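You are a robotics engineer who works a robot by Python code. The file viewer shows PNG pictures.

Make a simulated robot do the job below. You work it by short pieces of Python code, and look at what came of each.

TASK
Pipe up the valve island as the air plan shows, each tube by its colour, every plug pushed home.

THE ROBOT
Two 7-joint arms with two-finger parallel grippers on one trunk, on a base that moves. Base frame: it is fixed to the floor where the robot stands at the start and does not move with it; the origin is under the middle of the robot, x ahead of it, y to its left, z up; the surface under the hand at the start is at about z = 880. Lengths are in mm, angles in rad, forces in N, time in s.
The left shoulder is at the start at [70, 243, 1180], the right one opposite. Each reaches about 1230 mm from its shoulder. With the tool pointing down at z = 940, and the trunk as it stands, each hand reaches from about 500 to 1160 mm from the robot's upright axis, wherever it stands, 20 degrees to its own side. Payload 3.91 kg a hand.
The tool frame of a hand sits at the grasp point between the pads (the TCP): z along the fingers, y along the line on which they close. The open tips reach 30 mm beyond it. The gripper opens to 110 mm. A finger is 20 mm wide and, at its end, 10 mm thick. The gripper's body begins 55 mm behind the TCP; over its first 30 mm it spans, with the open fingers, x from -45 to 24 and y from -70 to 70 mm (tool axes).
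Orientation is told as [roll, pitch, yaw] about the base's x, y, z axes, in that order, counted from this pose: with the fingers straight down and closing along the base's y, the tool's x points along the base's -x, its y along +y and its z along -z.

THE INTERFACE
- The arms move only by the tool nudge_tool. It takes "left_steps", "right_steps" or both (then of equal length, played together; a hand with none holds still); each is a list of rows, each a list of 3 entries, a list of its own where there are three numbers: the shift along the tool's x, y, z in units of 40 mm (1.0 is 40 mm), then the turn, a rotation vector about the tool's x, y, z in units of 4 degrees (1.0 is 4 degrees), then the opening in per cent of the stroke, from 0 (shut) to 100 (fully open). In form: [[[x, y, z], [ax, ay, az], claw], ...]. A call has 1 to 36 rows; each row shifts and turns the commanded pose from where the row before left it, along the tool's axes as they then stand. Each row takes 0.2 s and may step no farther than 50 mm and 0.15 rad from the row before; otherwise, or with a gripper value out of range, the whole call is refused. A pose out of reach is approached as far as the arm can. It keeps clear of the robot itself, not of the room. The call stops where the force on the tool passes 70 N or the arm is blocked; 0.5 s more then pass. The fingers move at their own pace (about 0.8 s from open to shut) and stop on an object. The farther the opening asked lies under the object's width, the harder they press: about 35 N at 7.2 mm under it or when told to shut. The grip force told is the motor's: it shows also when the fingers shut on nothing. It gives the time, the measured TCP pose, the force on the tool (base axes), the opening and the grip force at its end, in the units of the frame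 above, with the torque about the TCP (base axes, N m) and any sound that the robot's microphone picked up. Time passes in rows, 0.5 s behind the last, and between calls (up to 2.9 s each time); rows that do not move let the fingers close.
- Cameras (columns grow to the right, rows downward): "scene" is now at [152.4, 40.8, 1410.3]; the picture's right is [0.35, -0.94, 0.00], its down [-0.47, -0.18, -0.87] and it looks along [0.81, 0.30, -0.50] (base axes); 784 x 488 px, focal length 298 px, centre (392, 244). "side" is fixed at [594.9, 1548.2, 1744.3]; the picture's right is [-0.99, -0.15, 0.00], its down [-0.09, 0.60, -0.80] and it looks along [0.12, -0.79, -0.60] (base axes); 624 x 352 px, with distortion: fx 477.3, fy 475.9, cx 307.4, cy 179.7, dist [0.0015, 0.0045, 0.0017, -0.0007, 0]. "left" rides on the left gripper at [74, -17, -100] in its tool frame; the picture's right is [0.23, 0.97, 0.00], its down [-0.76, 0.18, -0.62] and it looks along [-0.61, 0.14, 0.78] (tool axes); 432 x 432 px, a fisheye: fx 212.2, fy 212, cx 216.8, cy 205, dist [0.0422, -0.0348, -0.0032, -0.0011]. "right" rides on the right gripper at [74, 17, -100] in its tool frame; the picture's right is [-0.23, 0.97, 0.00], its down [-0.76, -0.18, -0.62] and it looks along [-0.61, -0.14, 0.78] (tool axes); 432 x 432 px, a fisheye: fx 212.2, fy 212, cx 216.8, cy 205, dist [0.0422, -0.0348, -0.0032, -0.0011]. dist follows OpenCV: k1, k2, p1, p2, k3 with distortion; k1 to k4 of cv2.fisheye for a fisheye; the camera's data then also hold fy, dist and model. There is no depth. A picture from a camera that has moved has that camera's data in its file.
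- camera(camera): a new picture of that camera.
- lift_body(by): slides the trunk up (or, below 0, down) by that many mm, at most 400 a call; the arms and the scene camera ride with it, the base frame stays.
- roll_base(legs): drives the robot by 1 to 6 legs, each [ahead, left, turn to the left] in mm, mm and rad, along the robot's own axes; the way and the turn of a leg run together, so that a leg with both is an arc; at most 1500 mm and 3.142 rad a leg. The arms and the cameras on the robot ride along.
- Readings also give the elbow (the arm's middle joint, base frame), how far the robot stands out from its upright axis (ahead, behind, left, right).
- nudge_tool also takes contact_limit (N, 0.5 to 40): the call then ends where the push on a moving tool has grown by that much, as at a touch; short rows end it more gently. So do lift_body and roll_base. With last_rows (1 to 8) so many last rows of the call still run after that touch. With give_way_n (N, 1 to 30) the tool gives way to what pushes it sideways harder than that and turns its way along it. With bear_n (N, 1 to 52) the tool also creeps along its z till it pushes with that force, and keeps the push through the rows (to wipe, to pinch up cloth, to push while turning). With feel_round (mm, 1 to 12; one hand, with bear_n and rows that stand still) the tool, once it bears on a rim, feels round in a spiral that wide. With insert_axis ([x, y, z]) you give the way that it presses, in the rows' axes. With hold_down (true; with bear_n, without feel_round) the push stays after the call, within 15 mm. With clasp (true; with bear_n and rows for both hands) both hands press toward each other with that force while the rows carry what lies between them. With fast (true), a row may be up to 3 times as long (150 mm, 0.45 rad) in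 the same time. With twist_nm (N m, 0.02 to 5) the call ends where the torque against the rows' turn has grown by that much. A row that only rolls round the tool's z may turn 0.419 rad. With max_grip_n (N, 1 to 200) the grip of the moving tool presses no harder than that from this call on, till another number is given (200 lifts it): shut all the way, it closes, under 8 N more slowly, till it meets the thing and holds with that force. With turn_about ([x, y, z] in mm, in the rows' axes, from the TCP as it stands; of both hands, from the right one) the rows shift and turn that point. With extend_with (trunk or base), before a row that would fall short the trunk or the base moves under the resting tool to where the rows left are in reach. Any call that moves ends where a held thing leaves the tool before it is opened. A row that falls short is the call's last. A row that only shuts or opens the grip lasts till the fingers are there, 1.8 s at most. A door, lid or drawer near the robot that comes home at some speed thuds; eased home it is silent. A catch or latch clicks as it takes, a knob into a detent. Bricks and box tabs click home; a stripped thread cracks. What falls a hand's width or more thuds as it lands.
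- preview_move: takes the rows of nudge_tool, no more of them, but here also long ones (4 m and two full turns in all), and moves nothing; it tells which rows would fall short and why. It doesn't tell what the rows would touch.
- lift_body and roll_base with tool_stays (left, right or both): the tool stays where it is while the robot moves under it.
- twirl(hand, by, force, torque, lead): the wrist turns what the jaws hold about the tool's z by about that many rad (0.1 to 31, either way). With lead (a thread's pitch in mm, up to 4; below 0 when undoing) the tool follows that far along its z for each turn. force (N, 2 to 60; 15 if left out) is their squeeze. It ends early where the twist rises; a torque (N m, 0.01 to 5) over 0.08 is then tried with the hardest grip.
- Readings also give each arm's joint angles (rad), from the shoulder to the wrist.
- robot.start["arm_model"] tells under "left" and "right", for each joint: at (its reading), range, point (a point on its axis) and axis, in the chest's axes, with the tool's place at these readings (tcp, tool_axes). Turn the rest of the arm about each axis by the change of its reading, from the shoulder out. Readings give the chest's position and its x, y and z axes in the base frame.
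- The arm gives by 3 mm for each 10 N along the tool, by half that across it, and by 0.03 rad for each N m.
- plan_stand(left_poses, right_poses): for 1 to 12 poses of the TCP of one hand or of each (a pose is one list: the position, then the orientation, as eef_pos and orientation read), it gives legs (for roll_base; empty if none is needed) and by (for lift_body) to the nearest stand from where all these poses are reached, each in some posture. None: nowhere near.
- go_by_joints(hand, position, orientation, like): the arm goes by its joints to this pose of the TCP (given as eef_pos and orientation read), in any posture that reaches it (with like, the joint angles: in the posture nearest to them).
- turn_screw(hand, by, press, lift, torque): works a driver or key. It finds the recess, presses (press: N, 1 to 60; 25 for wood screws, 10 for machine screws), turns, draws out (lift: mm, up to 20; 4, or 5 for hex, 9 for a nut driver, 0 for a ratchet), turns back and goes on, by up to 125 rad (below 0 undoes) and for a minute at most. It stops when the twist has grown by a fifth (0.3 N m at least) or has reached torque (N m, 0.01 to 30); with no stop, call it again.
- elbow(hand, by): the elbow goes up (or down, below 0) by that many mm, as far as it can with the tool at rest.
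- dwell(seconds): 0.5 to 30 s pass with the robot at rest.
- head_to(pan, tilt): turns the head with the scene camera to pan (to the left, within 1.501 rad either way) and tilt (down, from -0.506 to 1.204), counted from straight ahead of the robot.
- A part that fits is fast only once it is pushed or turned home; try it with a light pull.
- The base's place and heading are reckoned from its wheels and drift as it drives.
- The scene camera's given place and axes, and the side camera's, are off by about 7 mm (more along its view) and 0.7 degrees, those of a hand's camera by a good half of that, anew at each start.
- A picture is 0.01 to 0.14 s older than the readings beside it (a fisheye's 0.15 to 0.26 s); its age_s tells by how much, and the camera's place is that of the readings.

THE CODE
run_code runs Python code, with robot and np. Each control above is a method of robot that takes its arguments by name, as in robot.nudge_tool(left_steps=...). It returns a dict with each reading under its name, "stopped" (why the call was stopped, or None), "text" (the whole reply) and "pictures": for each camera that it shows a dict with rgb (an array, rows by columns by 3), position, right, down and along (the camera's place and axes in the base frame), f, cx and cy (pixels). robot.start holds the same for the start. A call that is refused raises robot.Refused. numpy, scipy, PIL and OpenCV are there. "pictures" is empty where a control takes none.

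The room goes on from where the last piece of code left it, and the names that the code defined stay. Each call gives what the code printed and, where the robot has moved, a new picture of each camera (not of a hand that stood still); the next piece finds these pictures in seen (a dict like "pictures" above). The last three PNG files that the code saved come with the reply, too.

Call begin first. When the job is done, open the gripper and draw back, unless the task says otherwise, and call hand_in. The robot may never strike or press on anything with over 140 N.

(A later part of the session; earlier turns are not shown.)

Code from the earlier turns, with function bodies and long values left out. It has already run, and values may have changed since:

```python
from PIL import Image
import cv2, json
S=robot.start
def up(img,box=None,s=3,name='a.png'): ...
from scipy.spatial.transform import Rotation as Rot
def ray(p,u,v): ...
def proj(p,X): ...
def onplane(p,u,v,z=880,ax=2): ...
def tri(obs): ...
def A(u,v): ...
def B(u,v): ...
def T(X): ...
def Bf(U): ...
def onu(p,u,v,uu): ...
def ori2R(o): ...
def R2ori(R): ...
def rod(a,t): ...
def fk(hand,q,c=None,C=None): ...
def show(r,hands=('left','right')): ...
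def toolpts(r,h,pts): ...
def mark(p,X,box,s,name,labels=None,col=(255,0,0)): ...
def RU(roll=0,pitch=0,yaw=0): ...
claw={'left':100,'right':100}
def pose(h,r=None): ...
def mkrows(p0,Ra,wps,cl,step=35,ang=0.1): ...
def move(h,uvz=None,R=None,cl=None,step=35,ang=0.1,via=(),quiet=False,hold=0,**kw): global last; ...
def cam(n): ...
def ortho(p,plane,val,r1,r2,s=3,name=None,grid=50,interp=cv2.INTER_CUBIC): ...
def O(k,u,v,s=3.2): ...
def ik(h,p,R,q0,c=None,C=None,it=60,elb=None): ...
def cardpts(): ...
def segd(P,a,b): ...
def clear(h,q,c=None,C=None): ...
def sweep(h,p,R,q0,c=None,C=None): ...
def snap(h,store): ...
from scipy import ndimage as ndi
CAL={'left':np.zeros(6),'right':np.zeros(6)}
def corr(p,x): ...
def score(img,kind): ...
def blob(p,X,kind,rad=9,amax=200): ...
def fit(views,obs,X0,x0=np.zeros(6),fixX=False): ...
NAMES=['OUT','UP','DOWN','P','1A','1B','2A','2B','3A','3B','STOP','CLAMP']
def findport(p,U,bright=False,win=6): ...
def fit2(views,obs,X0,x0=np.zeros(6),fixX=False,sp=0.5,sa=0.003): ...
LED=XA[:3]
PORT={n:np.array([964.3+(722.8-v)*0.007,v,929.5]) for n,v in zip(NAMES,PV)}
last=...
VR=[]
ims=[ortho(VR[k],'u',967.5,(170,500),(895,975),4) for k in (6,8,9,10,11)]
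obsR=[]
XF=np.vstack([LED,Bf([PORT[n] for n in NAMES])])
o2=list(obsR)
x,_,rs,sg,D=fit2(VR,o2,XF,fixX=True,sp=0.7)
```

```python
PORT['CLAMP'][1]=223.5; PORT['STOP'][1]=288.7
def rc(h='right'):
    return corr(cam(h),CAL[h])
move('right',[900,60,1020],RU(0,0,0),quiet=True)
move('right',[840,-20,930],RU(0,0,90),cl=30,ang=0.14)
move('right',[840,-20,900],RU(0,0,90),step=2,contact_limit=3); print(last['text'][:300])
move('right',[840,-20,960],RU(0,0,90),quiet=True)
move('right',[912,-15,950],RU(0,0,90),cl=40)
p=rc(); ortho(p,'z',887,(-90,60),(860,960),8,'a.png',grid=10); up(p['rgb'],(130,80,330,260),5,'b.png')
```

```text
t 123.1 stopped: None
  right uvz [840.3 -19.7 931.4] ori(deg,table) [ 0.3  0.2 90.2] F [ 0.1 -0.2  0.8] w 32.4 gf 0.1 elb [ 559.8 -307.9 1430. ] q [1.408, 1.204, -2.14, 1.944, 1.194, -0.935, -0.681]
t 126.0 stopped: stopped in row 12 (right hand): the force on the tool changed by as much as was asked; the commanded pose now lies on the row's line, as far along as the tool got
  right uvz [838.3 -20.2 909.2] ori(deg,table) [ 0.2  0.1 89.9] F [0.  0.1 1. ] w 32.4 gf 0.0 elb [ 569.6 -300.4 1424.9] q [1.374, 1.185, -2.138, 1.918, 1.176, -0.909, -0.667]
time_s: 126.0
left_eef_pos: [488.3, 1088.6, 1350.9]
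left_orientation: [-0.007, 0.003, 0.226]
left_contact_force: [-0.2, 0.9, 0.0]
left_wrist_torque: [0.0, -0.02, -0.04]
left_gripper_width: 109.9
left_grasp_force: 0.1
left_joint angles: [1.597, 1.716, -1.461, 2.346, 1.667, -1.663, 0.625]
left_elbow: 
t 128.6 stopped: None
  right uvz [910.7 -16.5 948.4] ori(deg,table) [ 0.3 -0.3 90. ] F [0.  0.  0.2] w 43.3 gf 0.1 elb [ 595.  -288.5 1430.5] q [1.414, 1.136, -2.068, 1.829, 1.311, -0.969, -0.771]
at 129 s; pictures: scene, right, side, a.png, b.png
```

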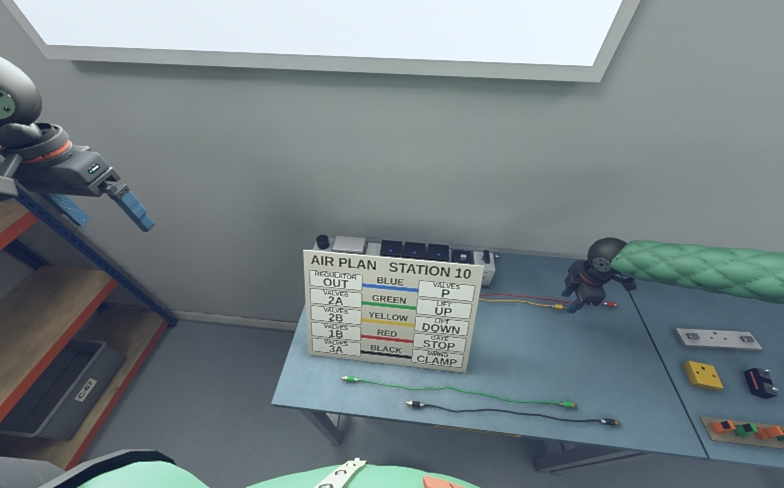

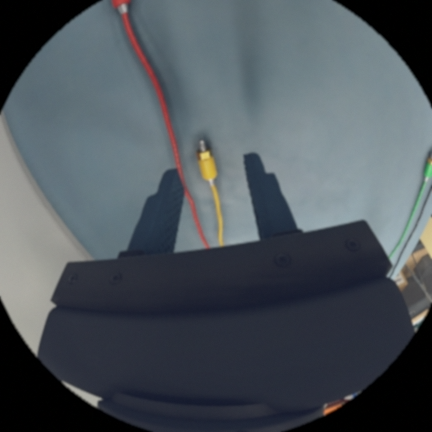

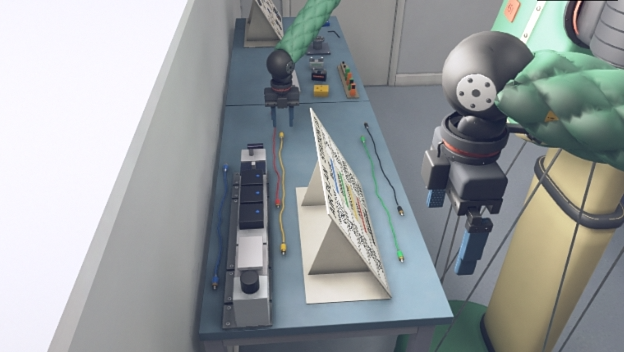

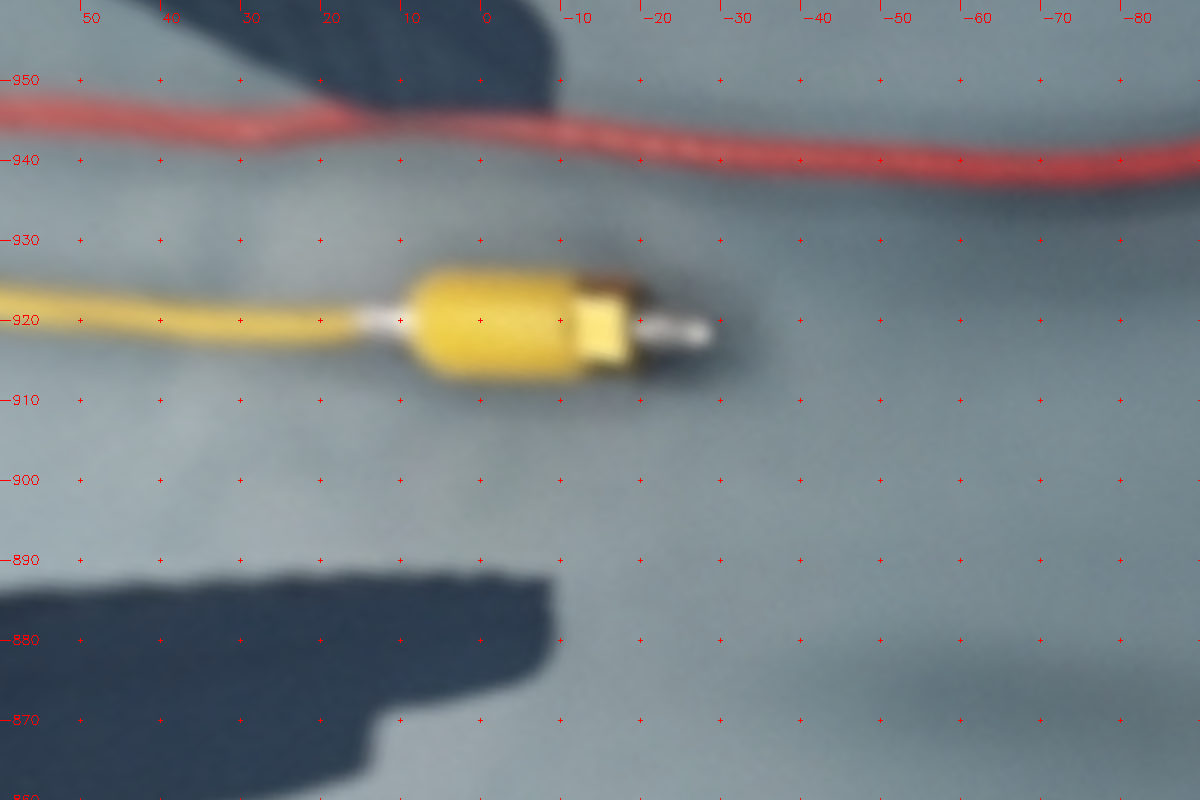

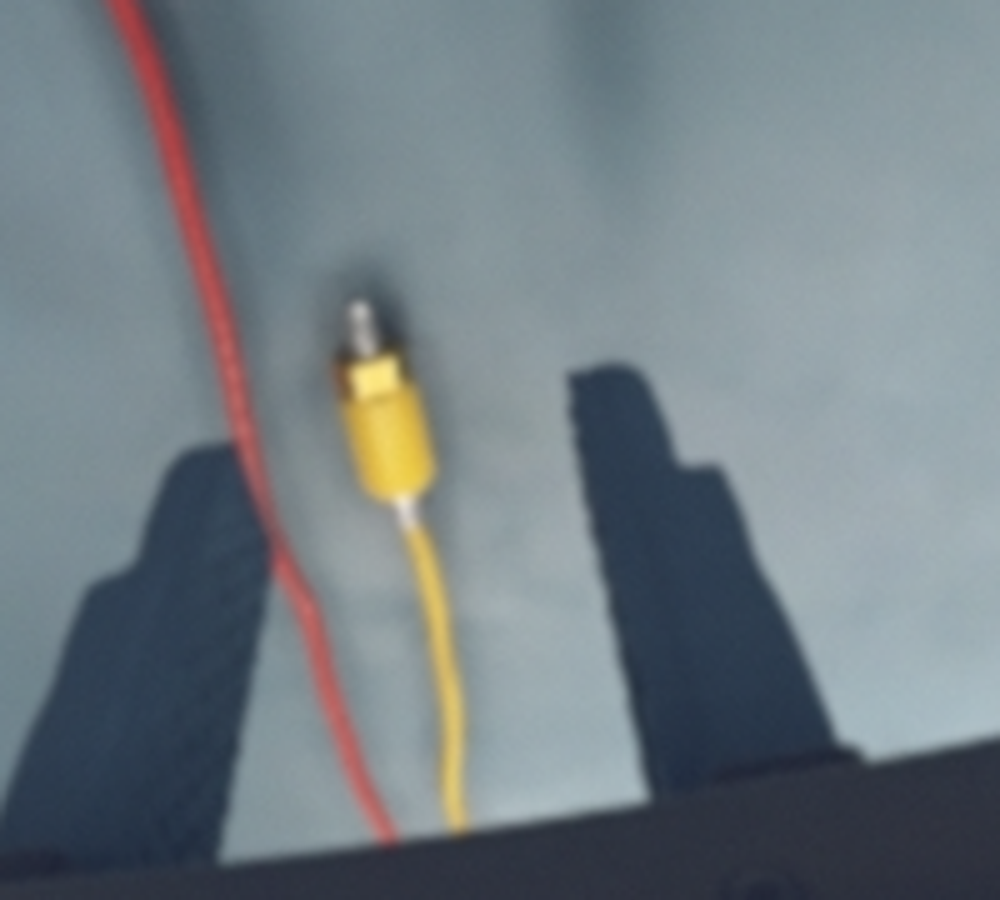

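```python
def fine(h,uvz,R,tol=0.6,n=3,**kw):
    for i in range(n):
        p,Ra=pose(h); e=np.linalg.norm(T(p)-uvz); a=np.degrees(np.linalg.norm(Rot.from_matrix(Ra.T@R).as_rotvec()))
        if e<tol and a<0.5: break
        move(h,uvz,R,quiet=True,**kw)
        if last['stopped']: break
    show(last,(h,))
def grip(h,cl,n=1):
    global last
    claw[h]=cl; last=robot.nudge_tool(**{h+'_steps':[[[0,0,0],[0,0,0],float(cl)]]*n}); show(last,(h,))
def toolortho(h,p,r,zt,name=None,s=8,xr=(-35,50),yr=(-25,25)):
    "picture rectified on the tool plane z=zt; tool x to the right, tool y up"
    pp,R=pose(h,r); a=np.arange(xr[0],xr[1],1/s); b=np.arange(yr[1],yr[0],-1/s); Ag,Bg=np.meshgrid(a,b)
    X=pp+np.stack([Ag.ravel(),Bg.ravel(),np.full(Ag.size,zt)],1)@R.T
    uv=proj(p,X).astype(np.float32)-0.5
    im=cv2.remap(np.asarray(p['rgb']).astype(np.uint8),uv[:,0].reshape(Ag.shape),uv[:,1].reshape(Ag.shape),cv2.INTER_CUBIC).copy()
    for x_ in range(-30,xr[1],10):
        X_=int((x_-xr[0])*s); cv2.putText(im,str(x_),(X_+2,14),cv2.FONT_HERSHEY_SIMPLEX,0.45,(255,0,0),1)
        for y_ in range(-20,21,10): cv2.drawMarker(im,(X_,int((yr[1]-y_)*s)),(255,0,0),cv2.MARKER_CROSS,7,1)
    if name: Image.fromarray(im).save(name)
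    return im
def inhand(h,zt,name='a.png',s=10):
    r=robot.camera(camera=h); p=corr(r['pictures'][h],CAL[h])
    return toolortho(h,p,r if h+'_eef_pos' in r else last,zt,name,s)
def graspat(h,nut,dirv,back=17,z=910.8,op=21):
    "nut: (u,v) of the nut's front; dirv: way the pin points"
    d=np.array(dirv,float); d/=np.linalg.norm(d); c=np.array(nut)-back*d
    yaw=np.degrees(np.arctan2(-d[1],-d[0])); R=RU(0,0,yaw)
    move(h,[c[0],c[1],935],R,cl=op,quiet=True,hold=2,ang=0.14)
    fine(h,[c[0],c[1],928],R)
    move(h,[c[0],c[1],z],R,step=3,contact_limit=5)
    if last['stopped'] and T(last[h+'_eef_pos'])[2]>z+1.5: return None
    fine(h,[c[0],c[1],z],R,n=1,contact_limit=5)
    grip(h,0,2)
    return T(last[h+'_eef_pos'])[2]-886.3
zt=graspat('right',(919.0,-18.5),(-0.03,-1)); print('zt',zt)
im1=inhand('right',zt)
c=T(last['right_eef_pos']); move('right',c+[0,0,40],step=15)
im2=inhand('right',zt); Image.fromarray(np.vstack([im1,im2])).save('a.png')
```

```text
t 131.8 stopped: None
  right uvz [920.8   0.7 927.7] ori(deg,table) [ 0.   0.1 88.1] F [-0.9 -0.2  0.5] w 23.6 gf 0.0 elb [ 619.4 -271.3 1423.1] q [1.403, 1.08, -2.089, 1.798, 1.297, -0.946, -0.702]
t 133.5 stopped: None
  right uvz [918.4  -2.  912.9] ori(deg,table) [-0.2 -0.1 88.4] F [0.6 0.5 4. ] w 23.5 gf 0.7 elb [ 622.5 -269.9 1415.7] q [1.377, 1.073, -2.087, 1.777, 1.286, -0.922, -0.709]
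t 134.5 stopped: stopped in row 1 (right hand): the force on the tool changed by as much as was asked; the commanded pose now lies on the row's line, as far along as the tool got
  right uvz [918.5  -2.1 912.9] ori(deg,table) [-0.3  0.1 88.3] F [ 0.5 -0.2  3.4] w 23.4 gf 0.2 elb [ 622.5 -269.9 1415.7] q [1.377, 1.073, -2.086, 1.78, 1.279, -0.923, -0.702]
t 134.5 stopped: stopped in row 1 (right hand): the force on the tool changed by as much as was asked; the commanded pose now lies on the row's line, as far along as the tool got
  right uvz [918.5  -2.1 912.9] ori(deg,table) [-0.3  0.1 88.3] F [ 0.5 -0.2  3.4] w 23.4 gf 0.2 elb [ 622.5 -269.9 1415.7] q [1.377, 1.073, -2.086, 1.78, 1.279, -0.923, -0.702]
t 135.5 stopped: None
  right uvz [918.8  -3.4 913.1] ori(deg,table) [ 0.2 -0.3 88.3] F [ 0.7 -0.1 -0.3] w 12.1 gf 35.0 elb [ 622.5 -269.9 1415.7] q [1.375, 1.073, -2.084, 1.775, 1.297, -0.923, -0.717]
zt 26.799999999999955
t 136.7 stopped: None
  right uvz [919.5  -1.4 952.7] ori(deg,table) [ 0.1 -0.2 88.4] F [-0.4 -0.4  0.3] w 12.1 gf 34.9 elb [ 606.5 -278.4 1429.1] q [1.417, 1.11, -2.059, 1.826, 1.314, -0.984, -0.724]
at 137 s; pictures: scene, right, side, a.png
```

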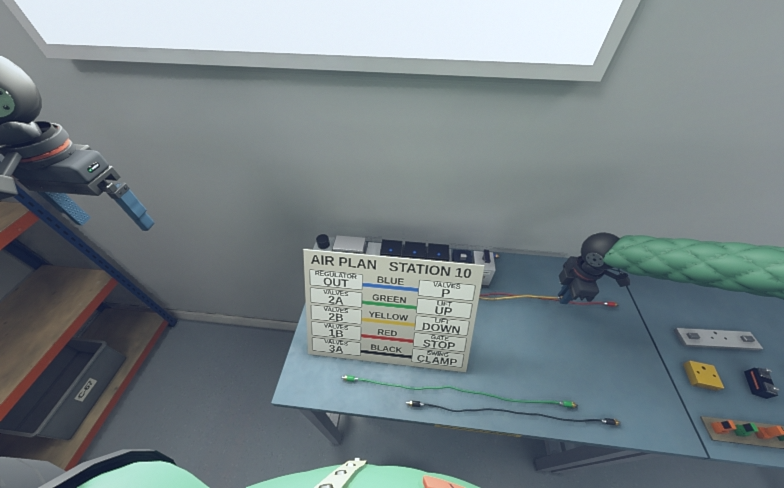

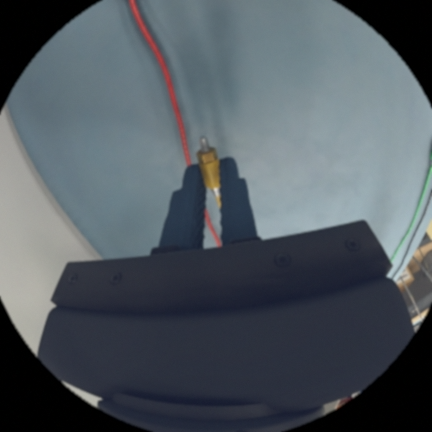

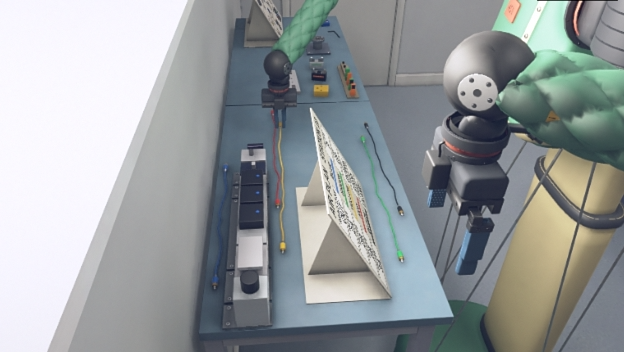

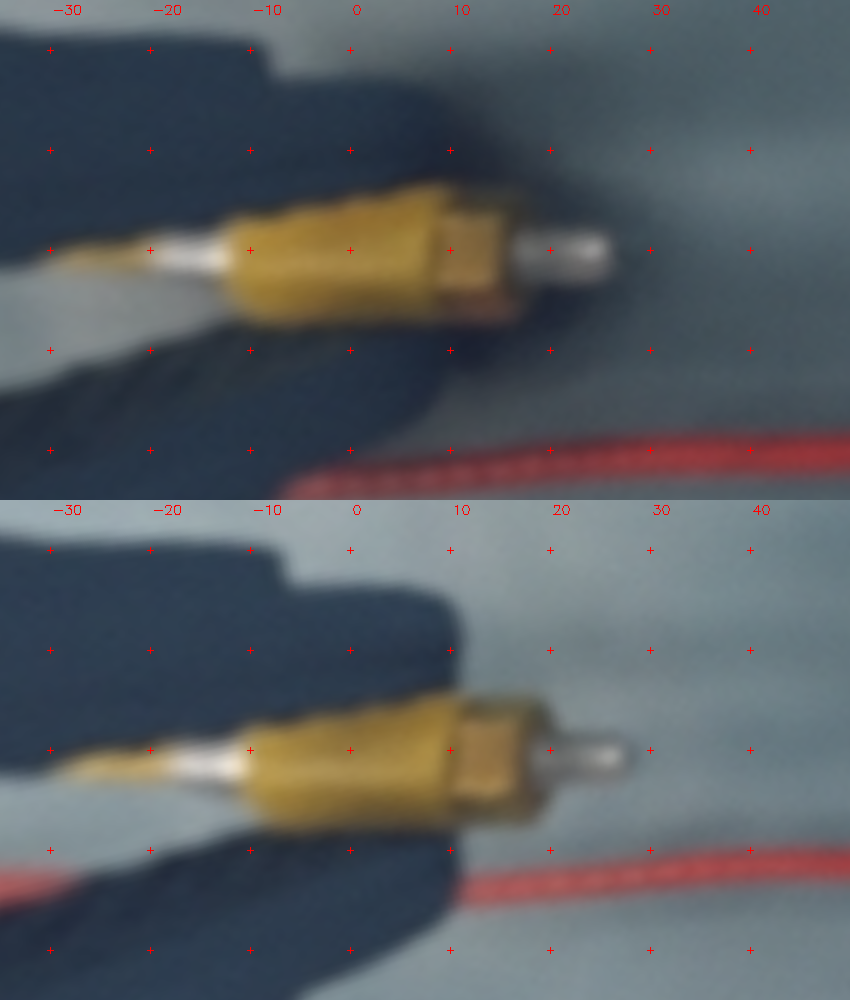

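```python
# camera pose in the tool frame, from the mount data (fixed, so free of reading noise)
def camtool(h):
    p=S['pictures'][h]; pp,R=pose(h,S); sgn=1 if h=='right' else -1
    al=np.array([-74,-17*sgn,95.]); al/=np.linalg.norm(al)
    rt=np.array([-17*sgn,74,0.]); rt/=np.linalg.norm(rt); dn=np.cross(al,rt)
    q=dict(p); q.update(position=R.T@(np.array(p['position'])-pp),right=R.T@p['right'],down=R.T@p['down'],along=R.T@p['along'])
    return q,(al,rt,dn)
CT={}
for h in ('left','right'):
    q,g=camtool(h); CT[h]=q; print(h,q['position'].round(2).tolist(),[np.round(q[k],3).tolist() for k in('along','right','down')],[np.round(a,3).tolist() for a in g])
ID={'left_eef_pos':[0,0,0],'right_eef_pos':[0,0,0],'left_orientation':list(R2ori(np.eye(3))),'right_orientation':list(R2ori(np.eye(3)))}
def inhand(h,zt,name='a.png',s=10,rgb=None):
    p=dict(CT[h]); p['rgb']=cam(h)['rgb'] if rgb is None else rgb
    return toolortho(h,corr(p,CAL[h]),ID,zt,name,s)
R=RU(0,0,90)
move('right',[893,-5,935],R,quiet=True)
move('right',[893,-5,912.5],R,step=3,contact_limit=4)
grip('right',18,3)
move('right',[893,-5,910.3],R,step=2,contact_limit=4)
grip('right',0,2); zt=T(last['right_eef_pos'])[2]-886.3; print(zt)
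im1=inhand('right',zt)
c=T(last['right_eef_pos']); move('right',c+[0,0,40],step=15)
im2=inhand('right',zt); Image.fromarray(np.vstack([im1,im2])).save('a.png')
```

```text
left [72.62, -17.23, -100.02] [[-0.607, 0.142, 0.782], [0.229, 0.973, 0.001], [-0.761, 0.179, -0.623]] [[-0.608, 0.14, 0.781], [0.224, 0.975, 0.0], [-0.761, 0.175, -0.624]]
right [73.2, 15.9, -101.04] [[-0.608, -0.142, 0.781], [-0.227, 0.974, -0.0], [-0.761, -0.178, -0.624]] [[-0.608, -0.14, 0.781], [-0.224, 0.975, 0.0], [-0.761, -0.175, -0.624]]
t 140.5 stopped: stopped in row 8 (right hand): the force on the tool changed by as much as was asked; the commanded pose now lies on the row's line, as far along as the tool got
  right uvz [892.2  -6.2 911.9] ori(deg,table) [-0.1  0.2 90. ] F [-0.5  0.8  0.7] w 12.1 gf 34.7 elb [ 602.3 -281.8 1414.5] q [1.368, 1.108, -2.093, 1.827, 1.243, -0.927, -0.707]
t 141.7 stopped: None
  right uvz [892.3  -5.7 911.8] ori(deg,table) [ 0.   0.2 90. ] F [ 0.5 -0.2  0.4] w 19.5 gf 0.2 elb [ 603.7 -278.3 1417.8] q [1.368, 1.107, -2.093, 1.827, 1.244, -0.929, -0.707]
t 142.3 stopped: None
  right uvz [894.2  -5.4 911.2] ori(deg,table) [ 0.2 -0.1 90. ] F [-0.9  0.7  0.7] w 19.5 gf 0.0 elb [ 604.1 -281.4 1413.5] q [1.367, 1.107, -2.091, 1.824, 1.253, -0.922, -0.714]
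t 143.1 stopped: None
  right uvz [894.4  -5.9 911.1] ori(deg,table) [ 0.2 -0.1 90. ] F [ 0.4 -0.2 -0.3] w 11.8 gf 34.9 elb [ 604.1 -281.4 1413.5] q [1.367, 1.107, -2.091, 1.822, 1.255, -0.923, -0.716]
24.799999999999955
t 144.7 stopped: None
  right uvz [892.   -6.4 951. ] ori(deg,table) [ 0.2 -0.1 90. ] F [-0.2  0.6 -1.2] w 11.8 gf 35.3 elb [ 585.8 -293.1 1428.6] q [1.407, 1.15, -2.066, 1.878, 1.271, -0.983, -0.726]
at 145 s; pictures: scene, right, side, a.png
```

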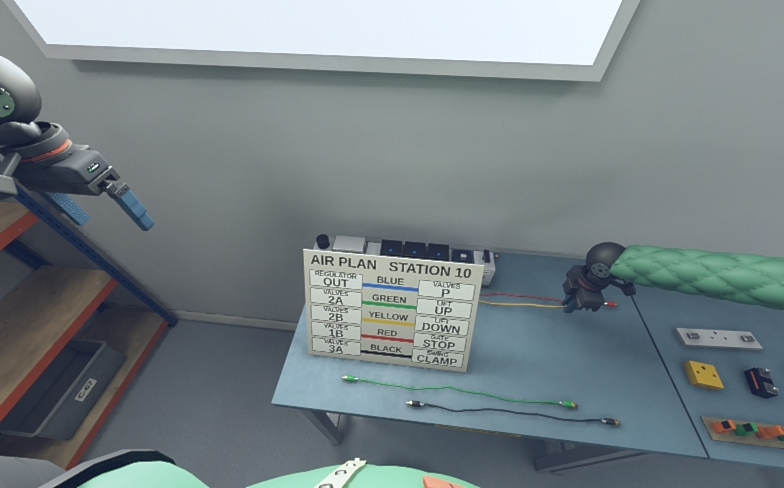

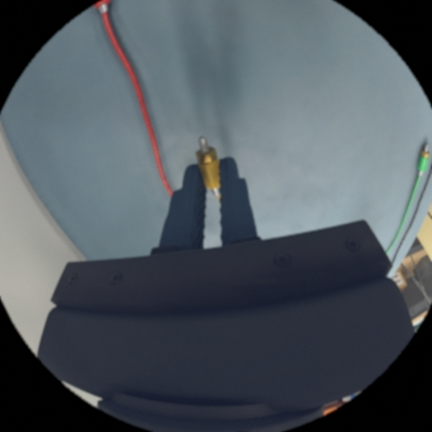

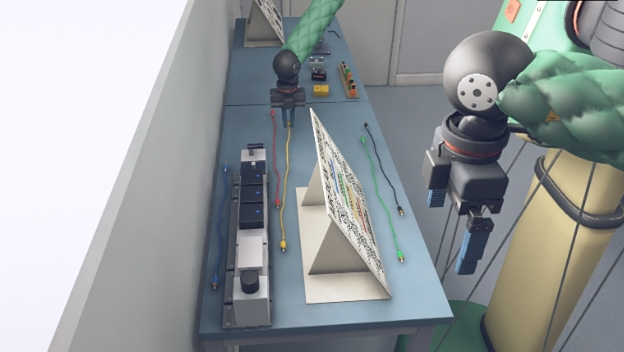

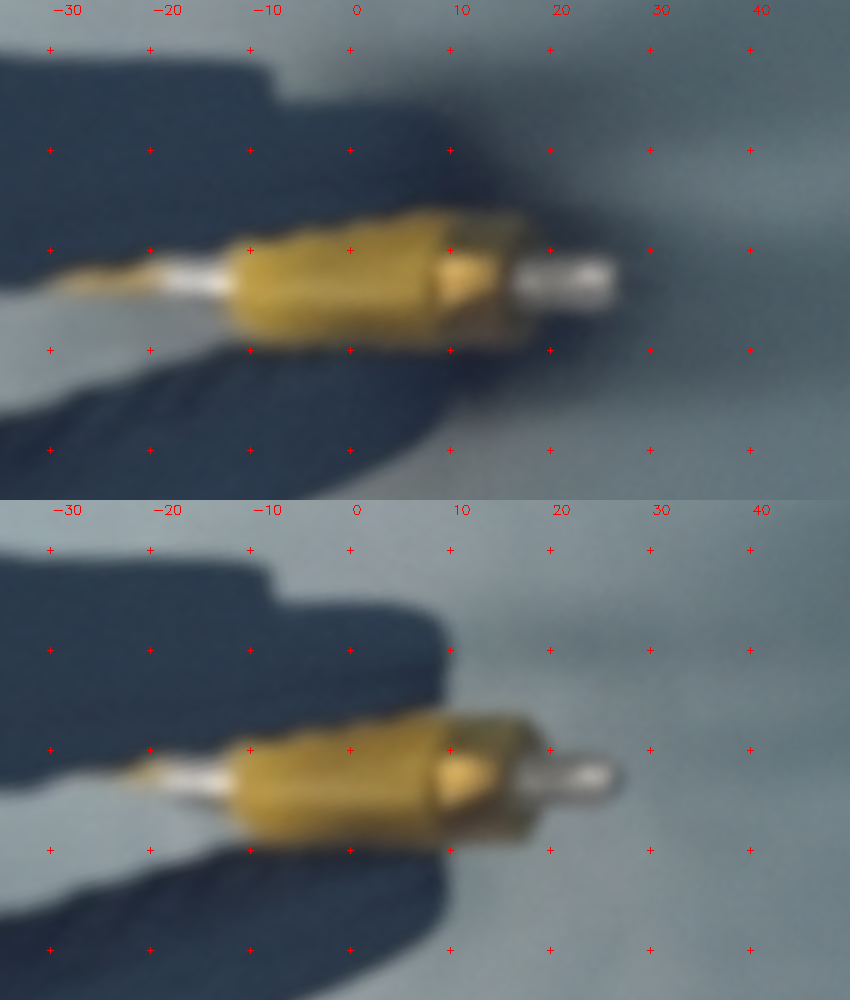

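```python
for h in ('left','right'):
    q,(al,rt,dn)=camtool(h); CT[h].update(position=np.array([74.,17 if h=='right' else -17,-100]),along=al,right=rt,down=dn)
ZT=zt
move('right',[895,-120,1100],RU(0,0,90),step=25)
move('right',[900,-140,1410],RU(0,0,100),step=25)
up(cam('scene')['rgb'],(400,100,784,450),3,'a.png')
inhand('right',ZT,'b.png')
```

```text
t 147.4 stopped: None
  right uvz [ 894.  -120.7 1099.6] ori(deg,table) [-0.3 -0.1 90. ] F [ 0.5 -0.2 -0.8] w 11.8 gf 35.1 elb [ 472.1 -338.4 1477.5] q [1.571, 1.391, -1.957, 1.92, 1.429, -1.199, -1.009]
t 150.6 stopped: None
  right uvz [ 900.8 -140.5 1410.5] ori(deg,table) [-0.1 -0.2 99.6] F [0.1 0.2 0.3] w 11.8 gf 35.2 elb [ 444.8 -346.6 1516.7] q [1.831, 1.447, -1.639, 1.932, 1.669, -1.731, -1.239]
at 151 s; pictures: scene, right, side, a.png, b.png
```

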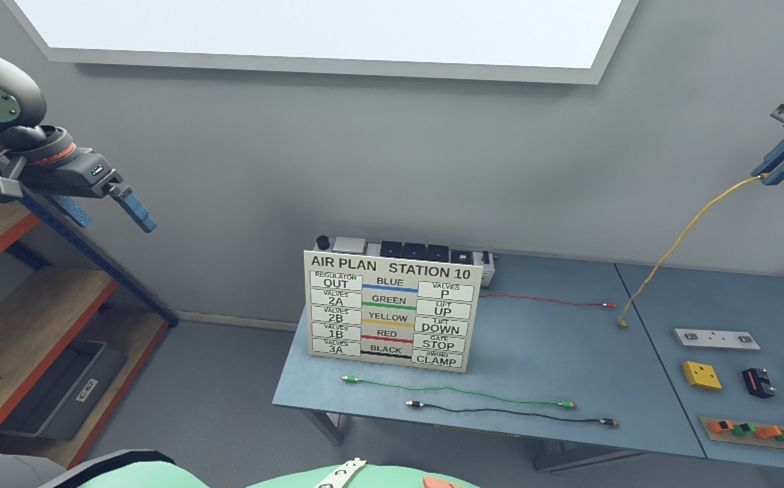

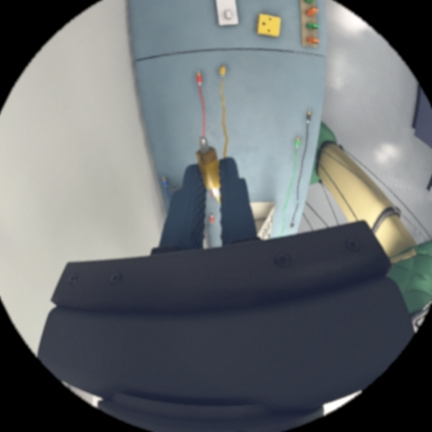

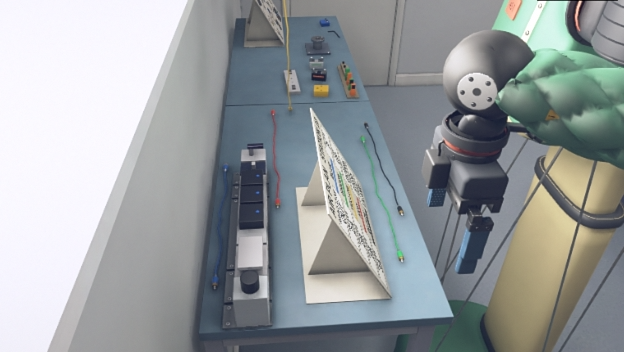

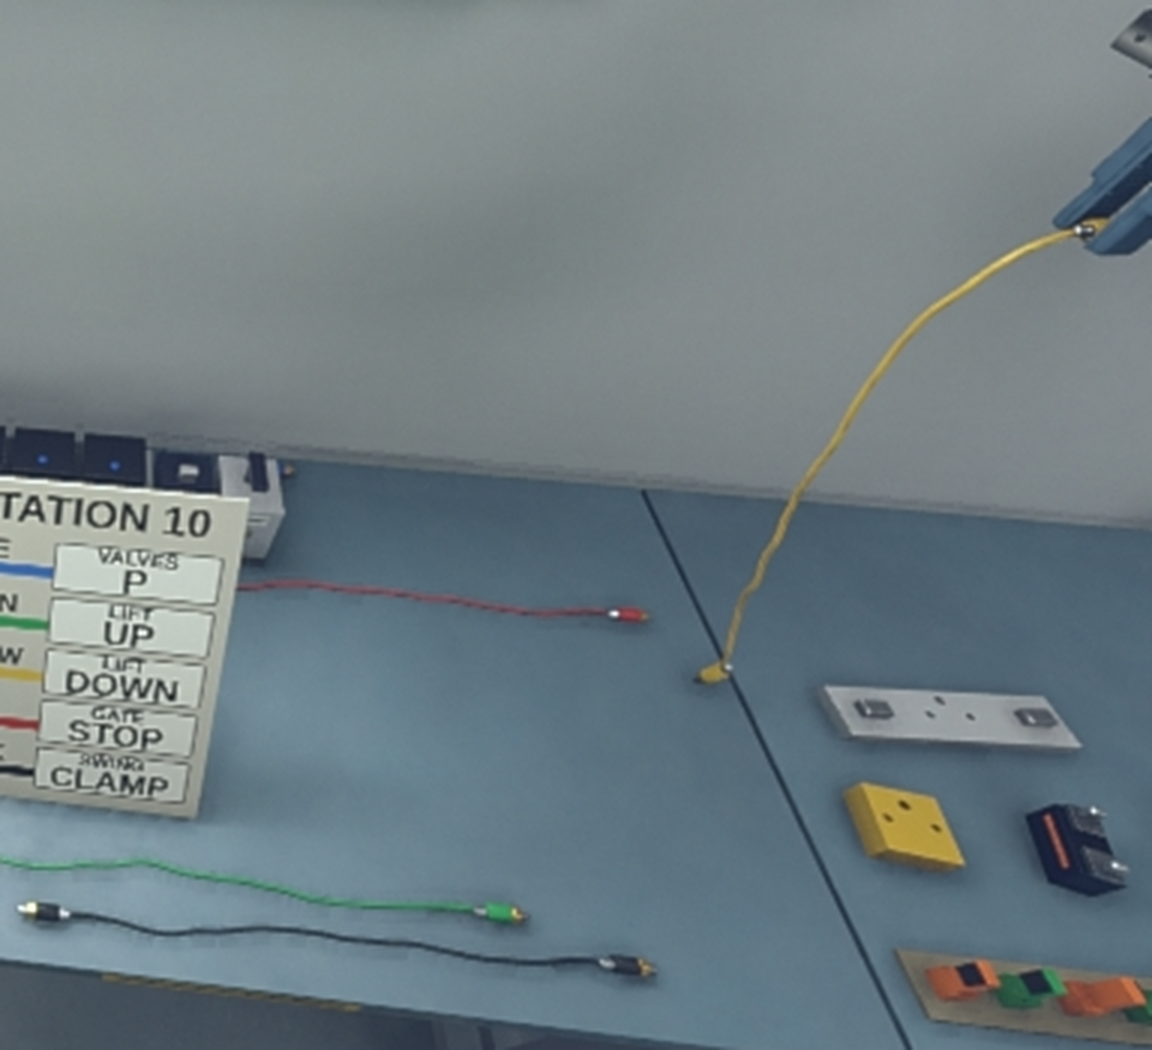

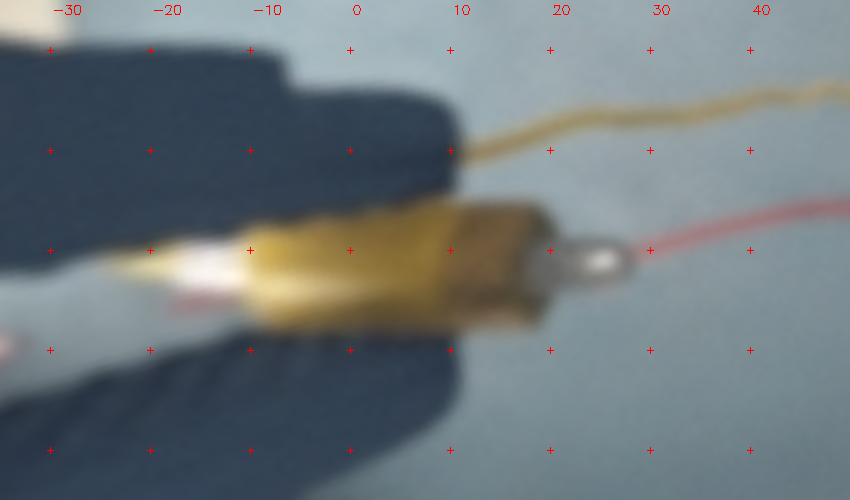

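```python
robot.dwell(seconds=3)
s1=cam('scene'); d1=cam('side')
up(s1['rgb'],(500,140,784,400),3.5,'a.png'); up(d1['rgb'],(220,0,400,160),5,'b.png')
```

```text
at 157 s; pictures: scene, side, a.png, b.png
```

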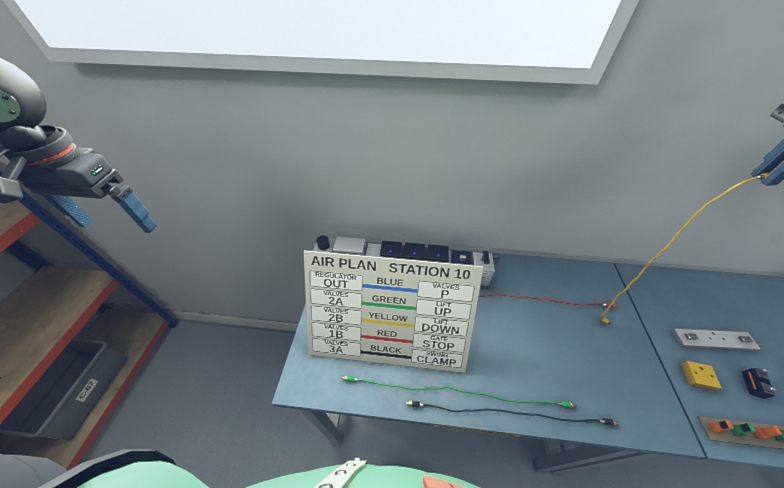

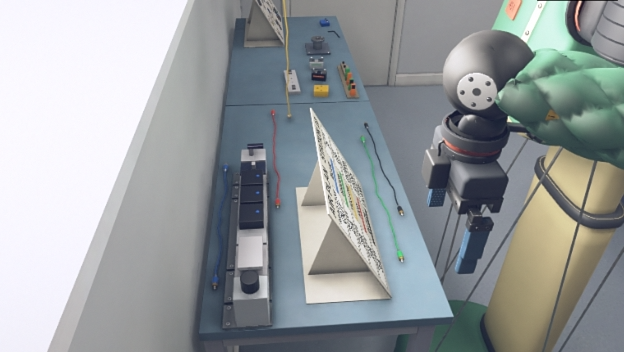

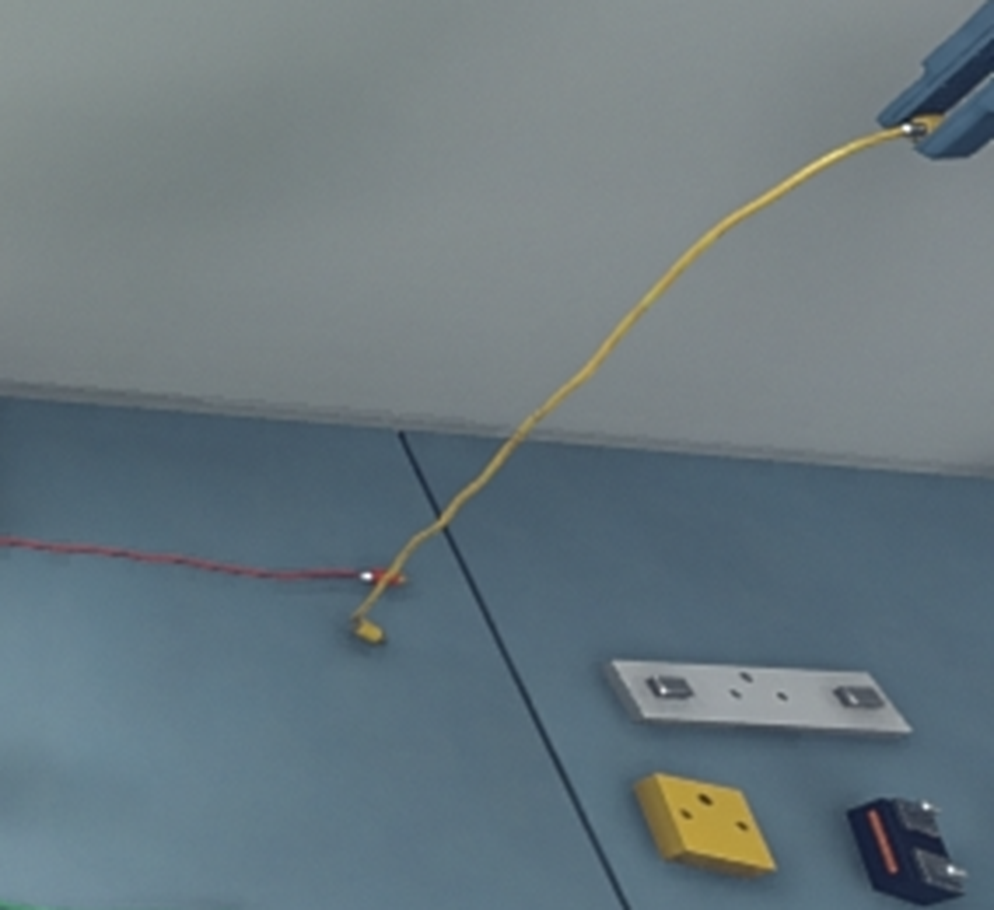

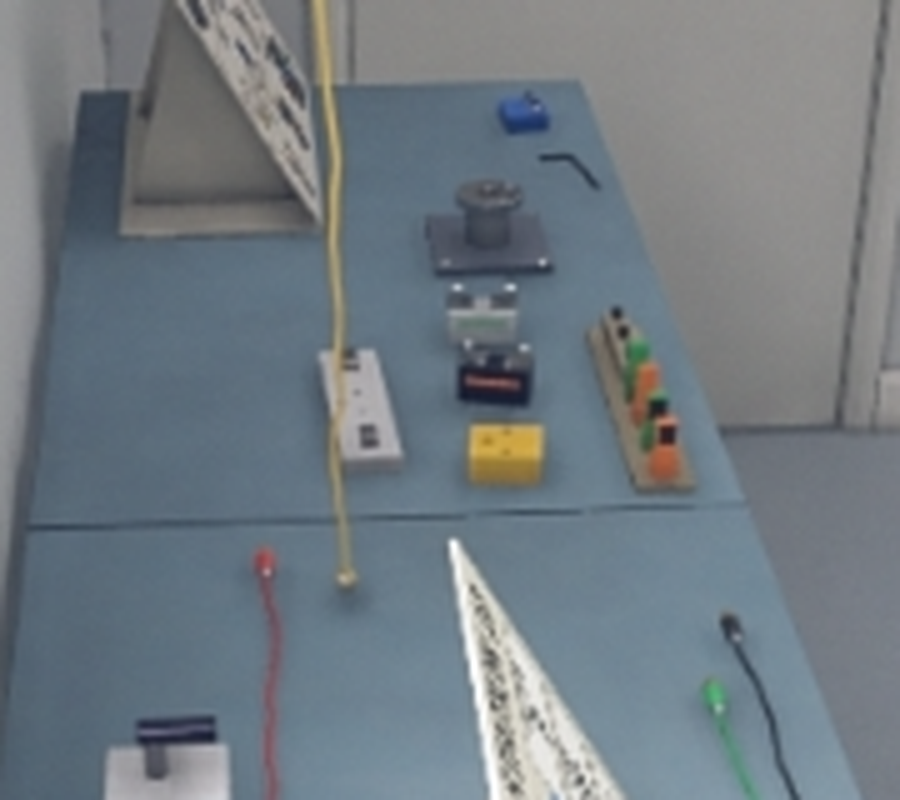

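```python
RI=RU(0,0,180.4)
move('right',[905,100,1300],RU(0,0,150),step=22)
move('right',[925,330,1150],RI,step=22); print(clear('right',last['right_joint angles']))
move('right',[925,618,1090],RI,step=22); print(clear('right',last['right_joint angles']))
def camat(h,uvz,R):
    q=corr(CT[h],CAL[h]); q=dict(q)
    q['position']=Bf(uvz)+R@q['position']
    for k in('right','down','along'): q[k]=R@q[k]
    return q
for uvz,o in [([890,840,1000],(0,-20,-25)),([890,800,975],(0,-20,-35)),([900,790,965],(-20,-25,-50))]:
    q=camat('left',uvz,RU(*o)); print(T(q['position']),proj(q,Bf(PORT['DOWN'])),np.linalg.norm(T(q['position'])-PORT['DOWN']))
```

```text
t 161.0 stopped: None
  right uvz [ 903.5  100.8 1298.8] ori(deg,table) [  0.3   0.2 150.2] F [0.5 0.2 0.7] w 11.8 gf 35.1 elb [ 588.3 -295.9 1512.8] q [1.689, 1.169, -1.698, 2.145, 1.592, -1.529, -1.641]
t 164.8 stopped: None
  right uvz [ 926.1  331.9 1149.7] ori(deg,table) [  -0.3   -0.3 -179.5] F [-0.2 -0.1 -0.4] w 11.8 gf 34.7 elb [ 769.3 -142.  1450.1] q [1.504, 0.723, -1.777, 2.03, 1.412, -1.361, -1.812]
(np.float64(164.6314300417633), array([ 778. , -135.8, 1448.3]))
t 168.1 stopped: None
  right uvz [ 923.7  616.4 1088.7] ori(deg,table) [  -0.2    0.2 -179.5] F [-0.6  0.6  0.2] w 11.8 gf 34.5 elb [ 867.4  121.7 1394.6] q [1.412, 0.197, -1.768, 1.705, 1.374, -1.36, -1.597]
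(np.float64(109.32225678931218), array([ 876.6,  129. , 1390.2]))
[ 791.7  868.9 1070.5] [ 84.1 196.3] 336.05024534700345
[ 798.2  845.5 1045.5] [118.1 220.7] 305.14089479106616
[ 846.7  884.7 1025.7] [179.7 222.8] 307.25290299046276
at 168 s; pictures: scene, right, side
```

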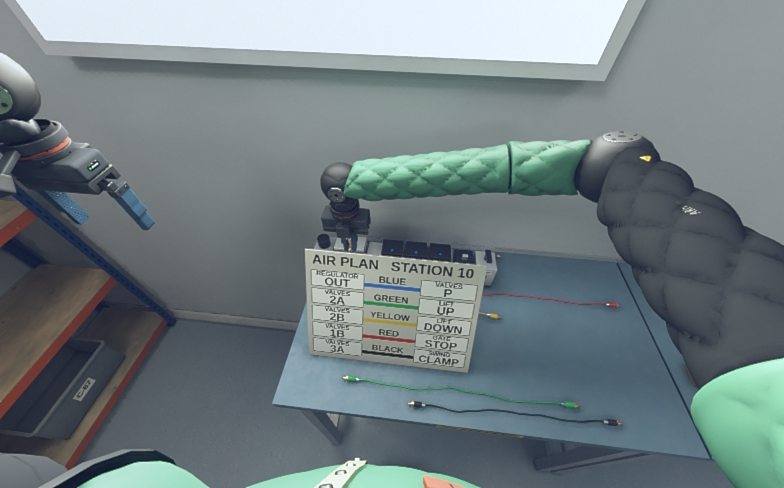

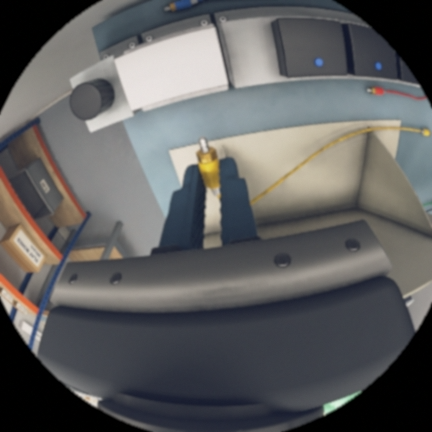

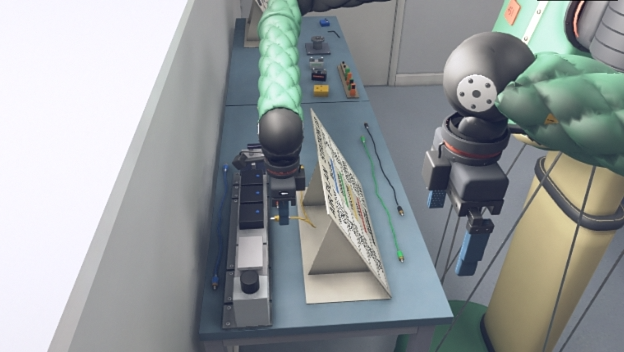

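```python
last=robot.elbow(hand='right',by=70); show(last,('right',))
move('right',[925,618,1020],RI,step=20); print(clear('right',last['right_joint angles']))
move('right',[925,618,929.5+ZT],RI,step=10,contact_limit=6); print(clear('right',last['right_joint angles']))
move('left',[870,880,1150],RU(0,-20,-35),cl=0,quiet=True)
move('left',[890,810,980],RU(0,-20,-35),step=20); print(clear('left',last['left_joint angles']))
fine('right',[929,617.9,929.5+ZT],RI)
pl=rc('left'); up(pl['rgb'],(40,150,200,270),7,'a.png')
```

```text
t 169.4 stopped: None
  right uvz [ 923.7  615.9 1089.2] ori(deg,table) [   0.2    0.1 -179.6] F [ 0.2  0.1 -0.6] w 11.8 gf 34.7 elb [ 879.9  140.5 1459.6] q [1.55, 0.154, -1.925, 1.7, 1.491, -1.218, -1.576]
t 170.7 stopped: None
  right uvz [ 926.2  619.5 1020.5] ori(deg,table) [  -0.1    0.  -179.5] F [0.3 0.2 1. ] w 11.8 gf 34.6 elb [ 873.4  154.1 1417.2] q [1.47, 0.133, -1.965, 1.634, 1.428, -1.164, -1.588]
(np.float64(62.54615405007276), array([ 885.3,  162.4, 1413.3]))
t 173.8 stopped: None
  right uvz [925.2 619.  954.3] ori(deg,table) [  -0.2    0.  -179.4] F [ 0.3 -1.1  0.1] w 11.8 gf 35.2 elb [ 871.5  169.9 1376.8] q [1.396, 0.11, -2.009, 1.562, 1.374, -1.112, -1.602]
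(np.float64(39.59657028281262), array([ 878.6,  173.8, 1371.9]))
t 179.3 stopped: None
  left uvz [888.9 809.9 978.9] ori(deg,table) [  0.  -20.1 -35. ] F [ 0.4  0.  -0.4] w 0.2 gf 27.4 elb [ 528.4 1172.  1400.6] q [1.229, 1.227, -1.845, 2.037, 1.004, -0.775, 0.4]
(np.float64(103.39893738967714), array([ 541. , 1177.3, 1397.8]))
t 180.8 stopped: None
  right uvz [929.4 617.8 954.1] ori(deg,table) [  -0.1    0.2 -179.6] F [ 0.7 -0.3 -0.2] w 11.8 gf 35.4 elb [ 868.3  166.7 1374.1] q [1.398, 0.108, -2.009, 1.56, 1.368, -1.114, -1.6]
at 181 s; pictures: scene, right, left, side, a.png
```

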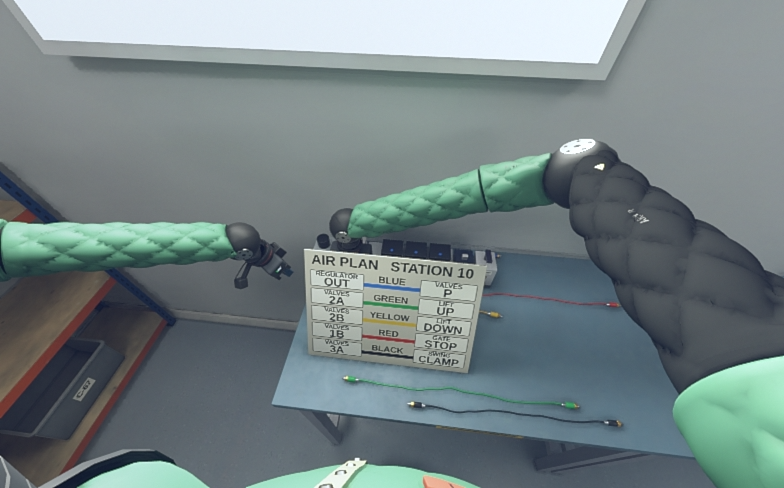

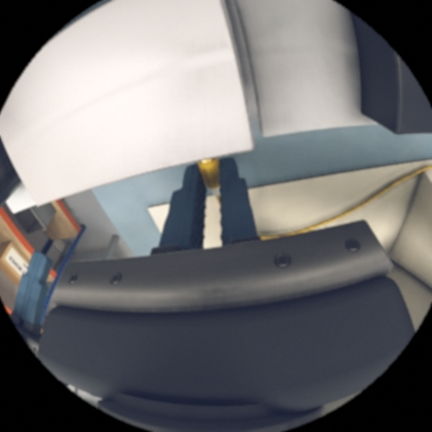

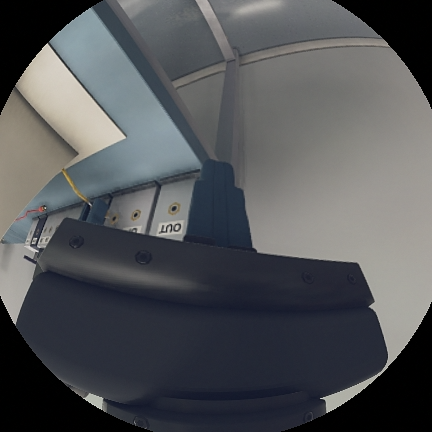

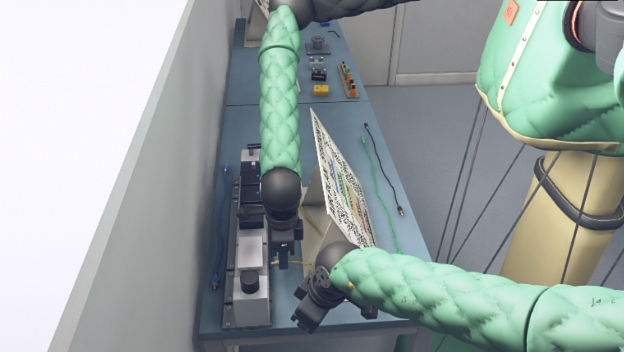

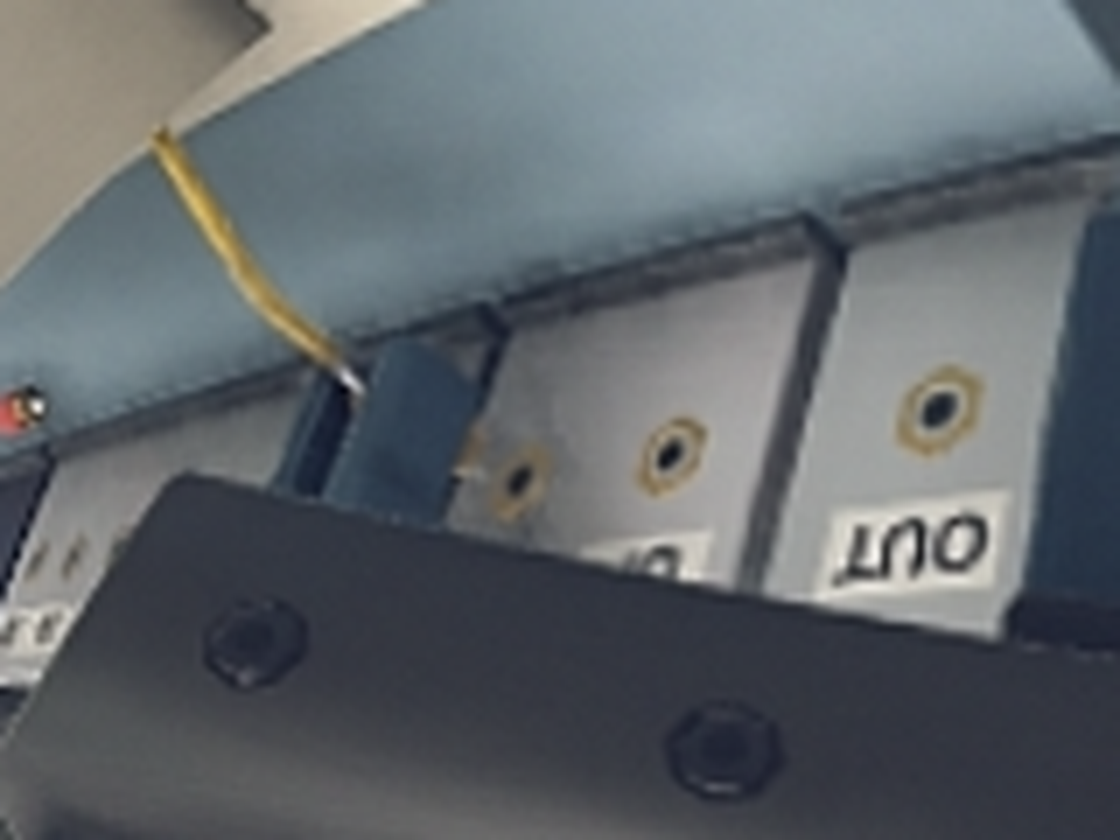

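```python
def rel(h,d,step=1.0,hold=2,quiet=False,**kw):
    "shift by d (table frame), relative to the commanded pose"
    global last
    p,R=pose(h); d=np.array(d,float); n=max(1,int(np.ceil(np.linalg.norm(d)/step)))
    rows=[[list(map(float,R.T@Bf(d)/n/40)),[0,0,0],float(claw[h])]]*n+[[[0,0,0],[0,0,0],float(claw[h])]]*hold
    last=robot.nudge_tool(**{h+'_steps':rows},**kw)
    if not quiet: brief(h)
    return last
KNOWN=set(S.keys())
def brief(h):
    r=last; ex={k:r[k] for k in r if k not in KNOWN and 'joints allow' not in k}
    print('  uvz',T(r[h+'_eef_pos']),'F',T(r[h+'_contact_force']),'M',np.round(T(r[h+'_wrist_torque']),2).tolist(),'w',r[h+'_gripper_width'],'|',(r['stopped'] or '')[:70],ex)
rel('right',[17,0.1,0],step=1,contact_limit=4)
print(last['text'])
pl=rc('left'); up(pl['rgb'],(60,170,160,245),10,'a.png')
```

```text
uvz [937.5 617.3 953.3] F [-0.6  0.4 -0.8] M [-0.0, 0.03, 0.02] w 11.8 | stopped in row 12 (right hand): the force on the tool changed by as mu {'stopped in row 12 (right hand)': "the force on the tool changed by as much as was asked; the commanded pose now lies on the row's line, as far along as the tool got"}
time_s: 183.6
left_eef_pos: [684.2, 988.6, 979.1]
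left_orientation: [0.0, -0.35, -0.384]
left_contact_force: [-0.6, -0.3, -0.4]
left_wrist_torque: [-0.02, -0.01, -0.02]
left_gripper_width: 0.2
left_grasp_force: 27.0
left_joint angles: [1.23, 1.229, -1.843, 2.04, 1.005, -0.777, 0.398]
left_elbow: [251.5, 1260.6, 1401.5]
right_eef_pos: [774.9, 812.1, 953.3]
right_orientation: [-0.001, 0.0, -2.905]
right_contact_force: [-0.7, 0.3, -0.8]
right_wrist_torque: [-0.01, 0.03, 0.02]
right_gripper_width: 11.8
right_grasp_force: 34.8
right_joint angles: [1.403, 0.105, -2.012, 1.545, 1.388, -1.107, -1.62]
right_elbow: [811.6, 356.8, 1374.7]
right joints allow a turn about the tool's z of: [5.411, -1.222]
trunk travel left (down, up): [-929.0, 11.0]
robot x, y, heading: [164.6, 478.2, 0.232]
stands out: [773.0, 270.0, 835.0, 344.0]
chest position: [176.0, 486.7, 1482.9]
chest axes: [[0.9724, 0.2331, -0.0093], [-0.2332, 0.9724, -0.0045], [0.0079, 0.0065, 0.9999]]
head pan, tilt: [0.099, 0.852]
stopped in row 12 (right hand): the force on the tool changed by as much as was asked; the commanded pose now lies on the row's line, as far along as the tool got
at 184 s; pictures: scene, right, side, a.png
```

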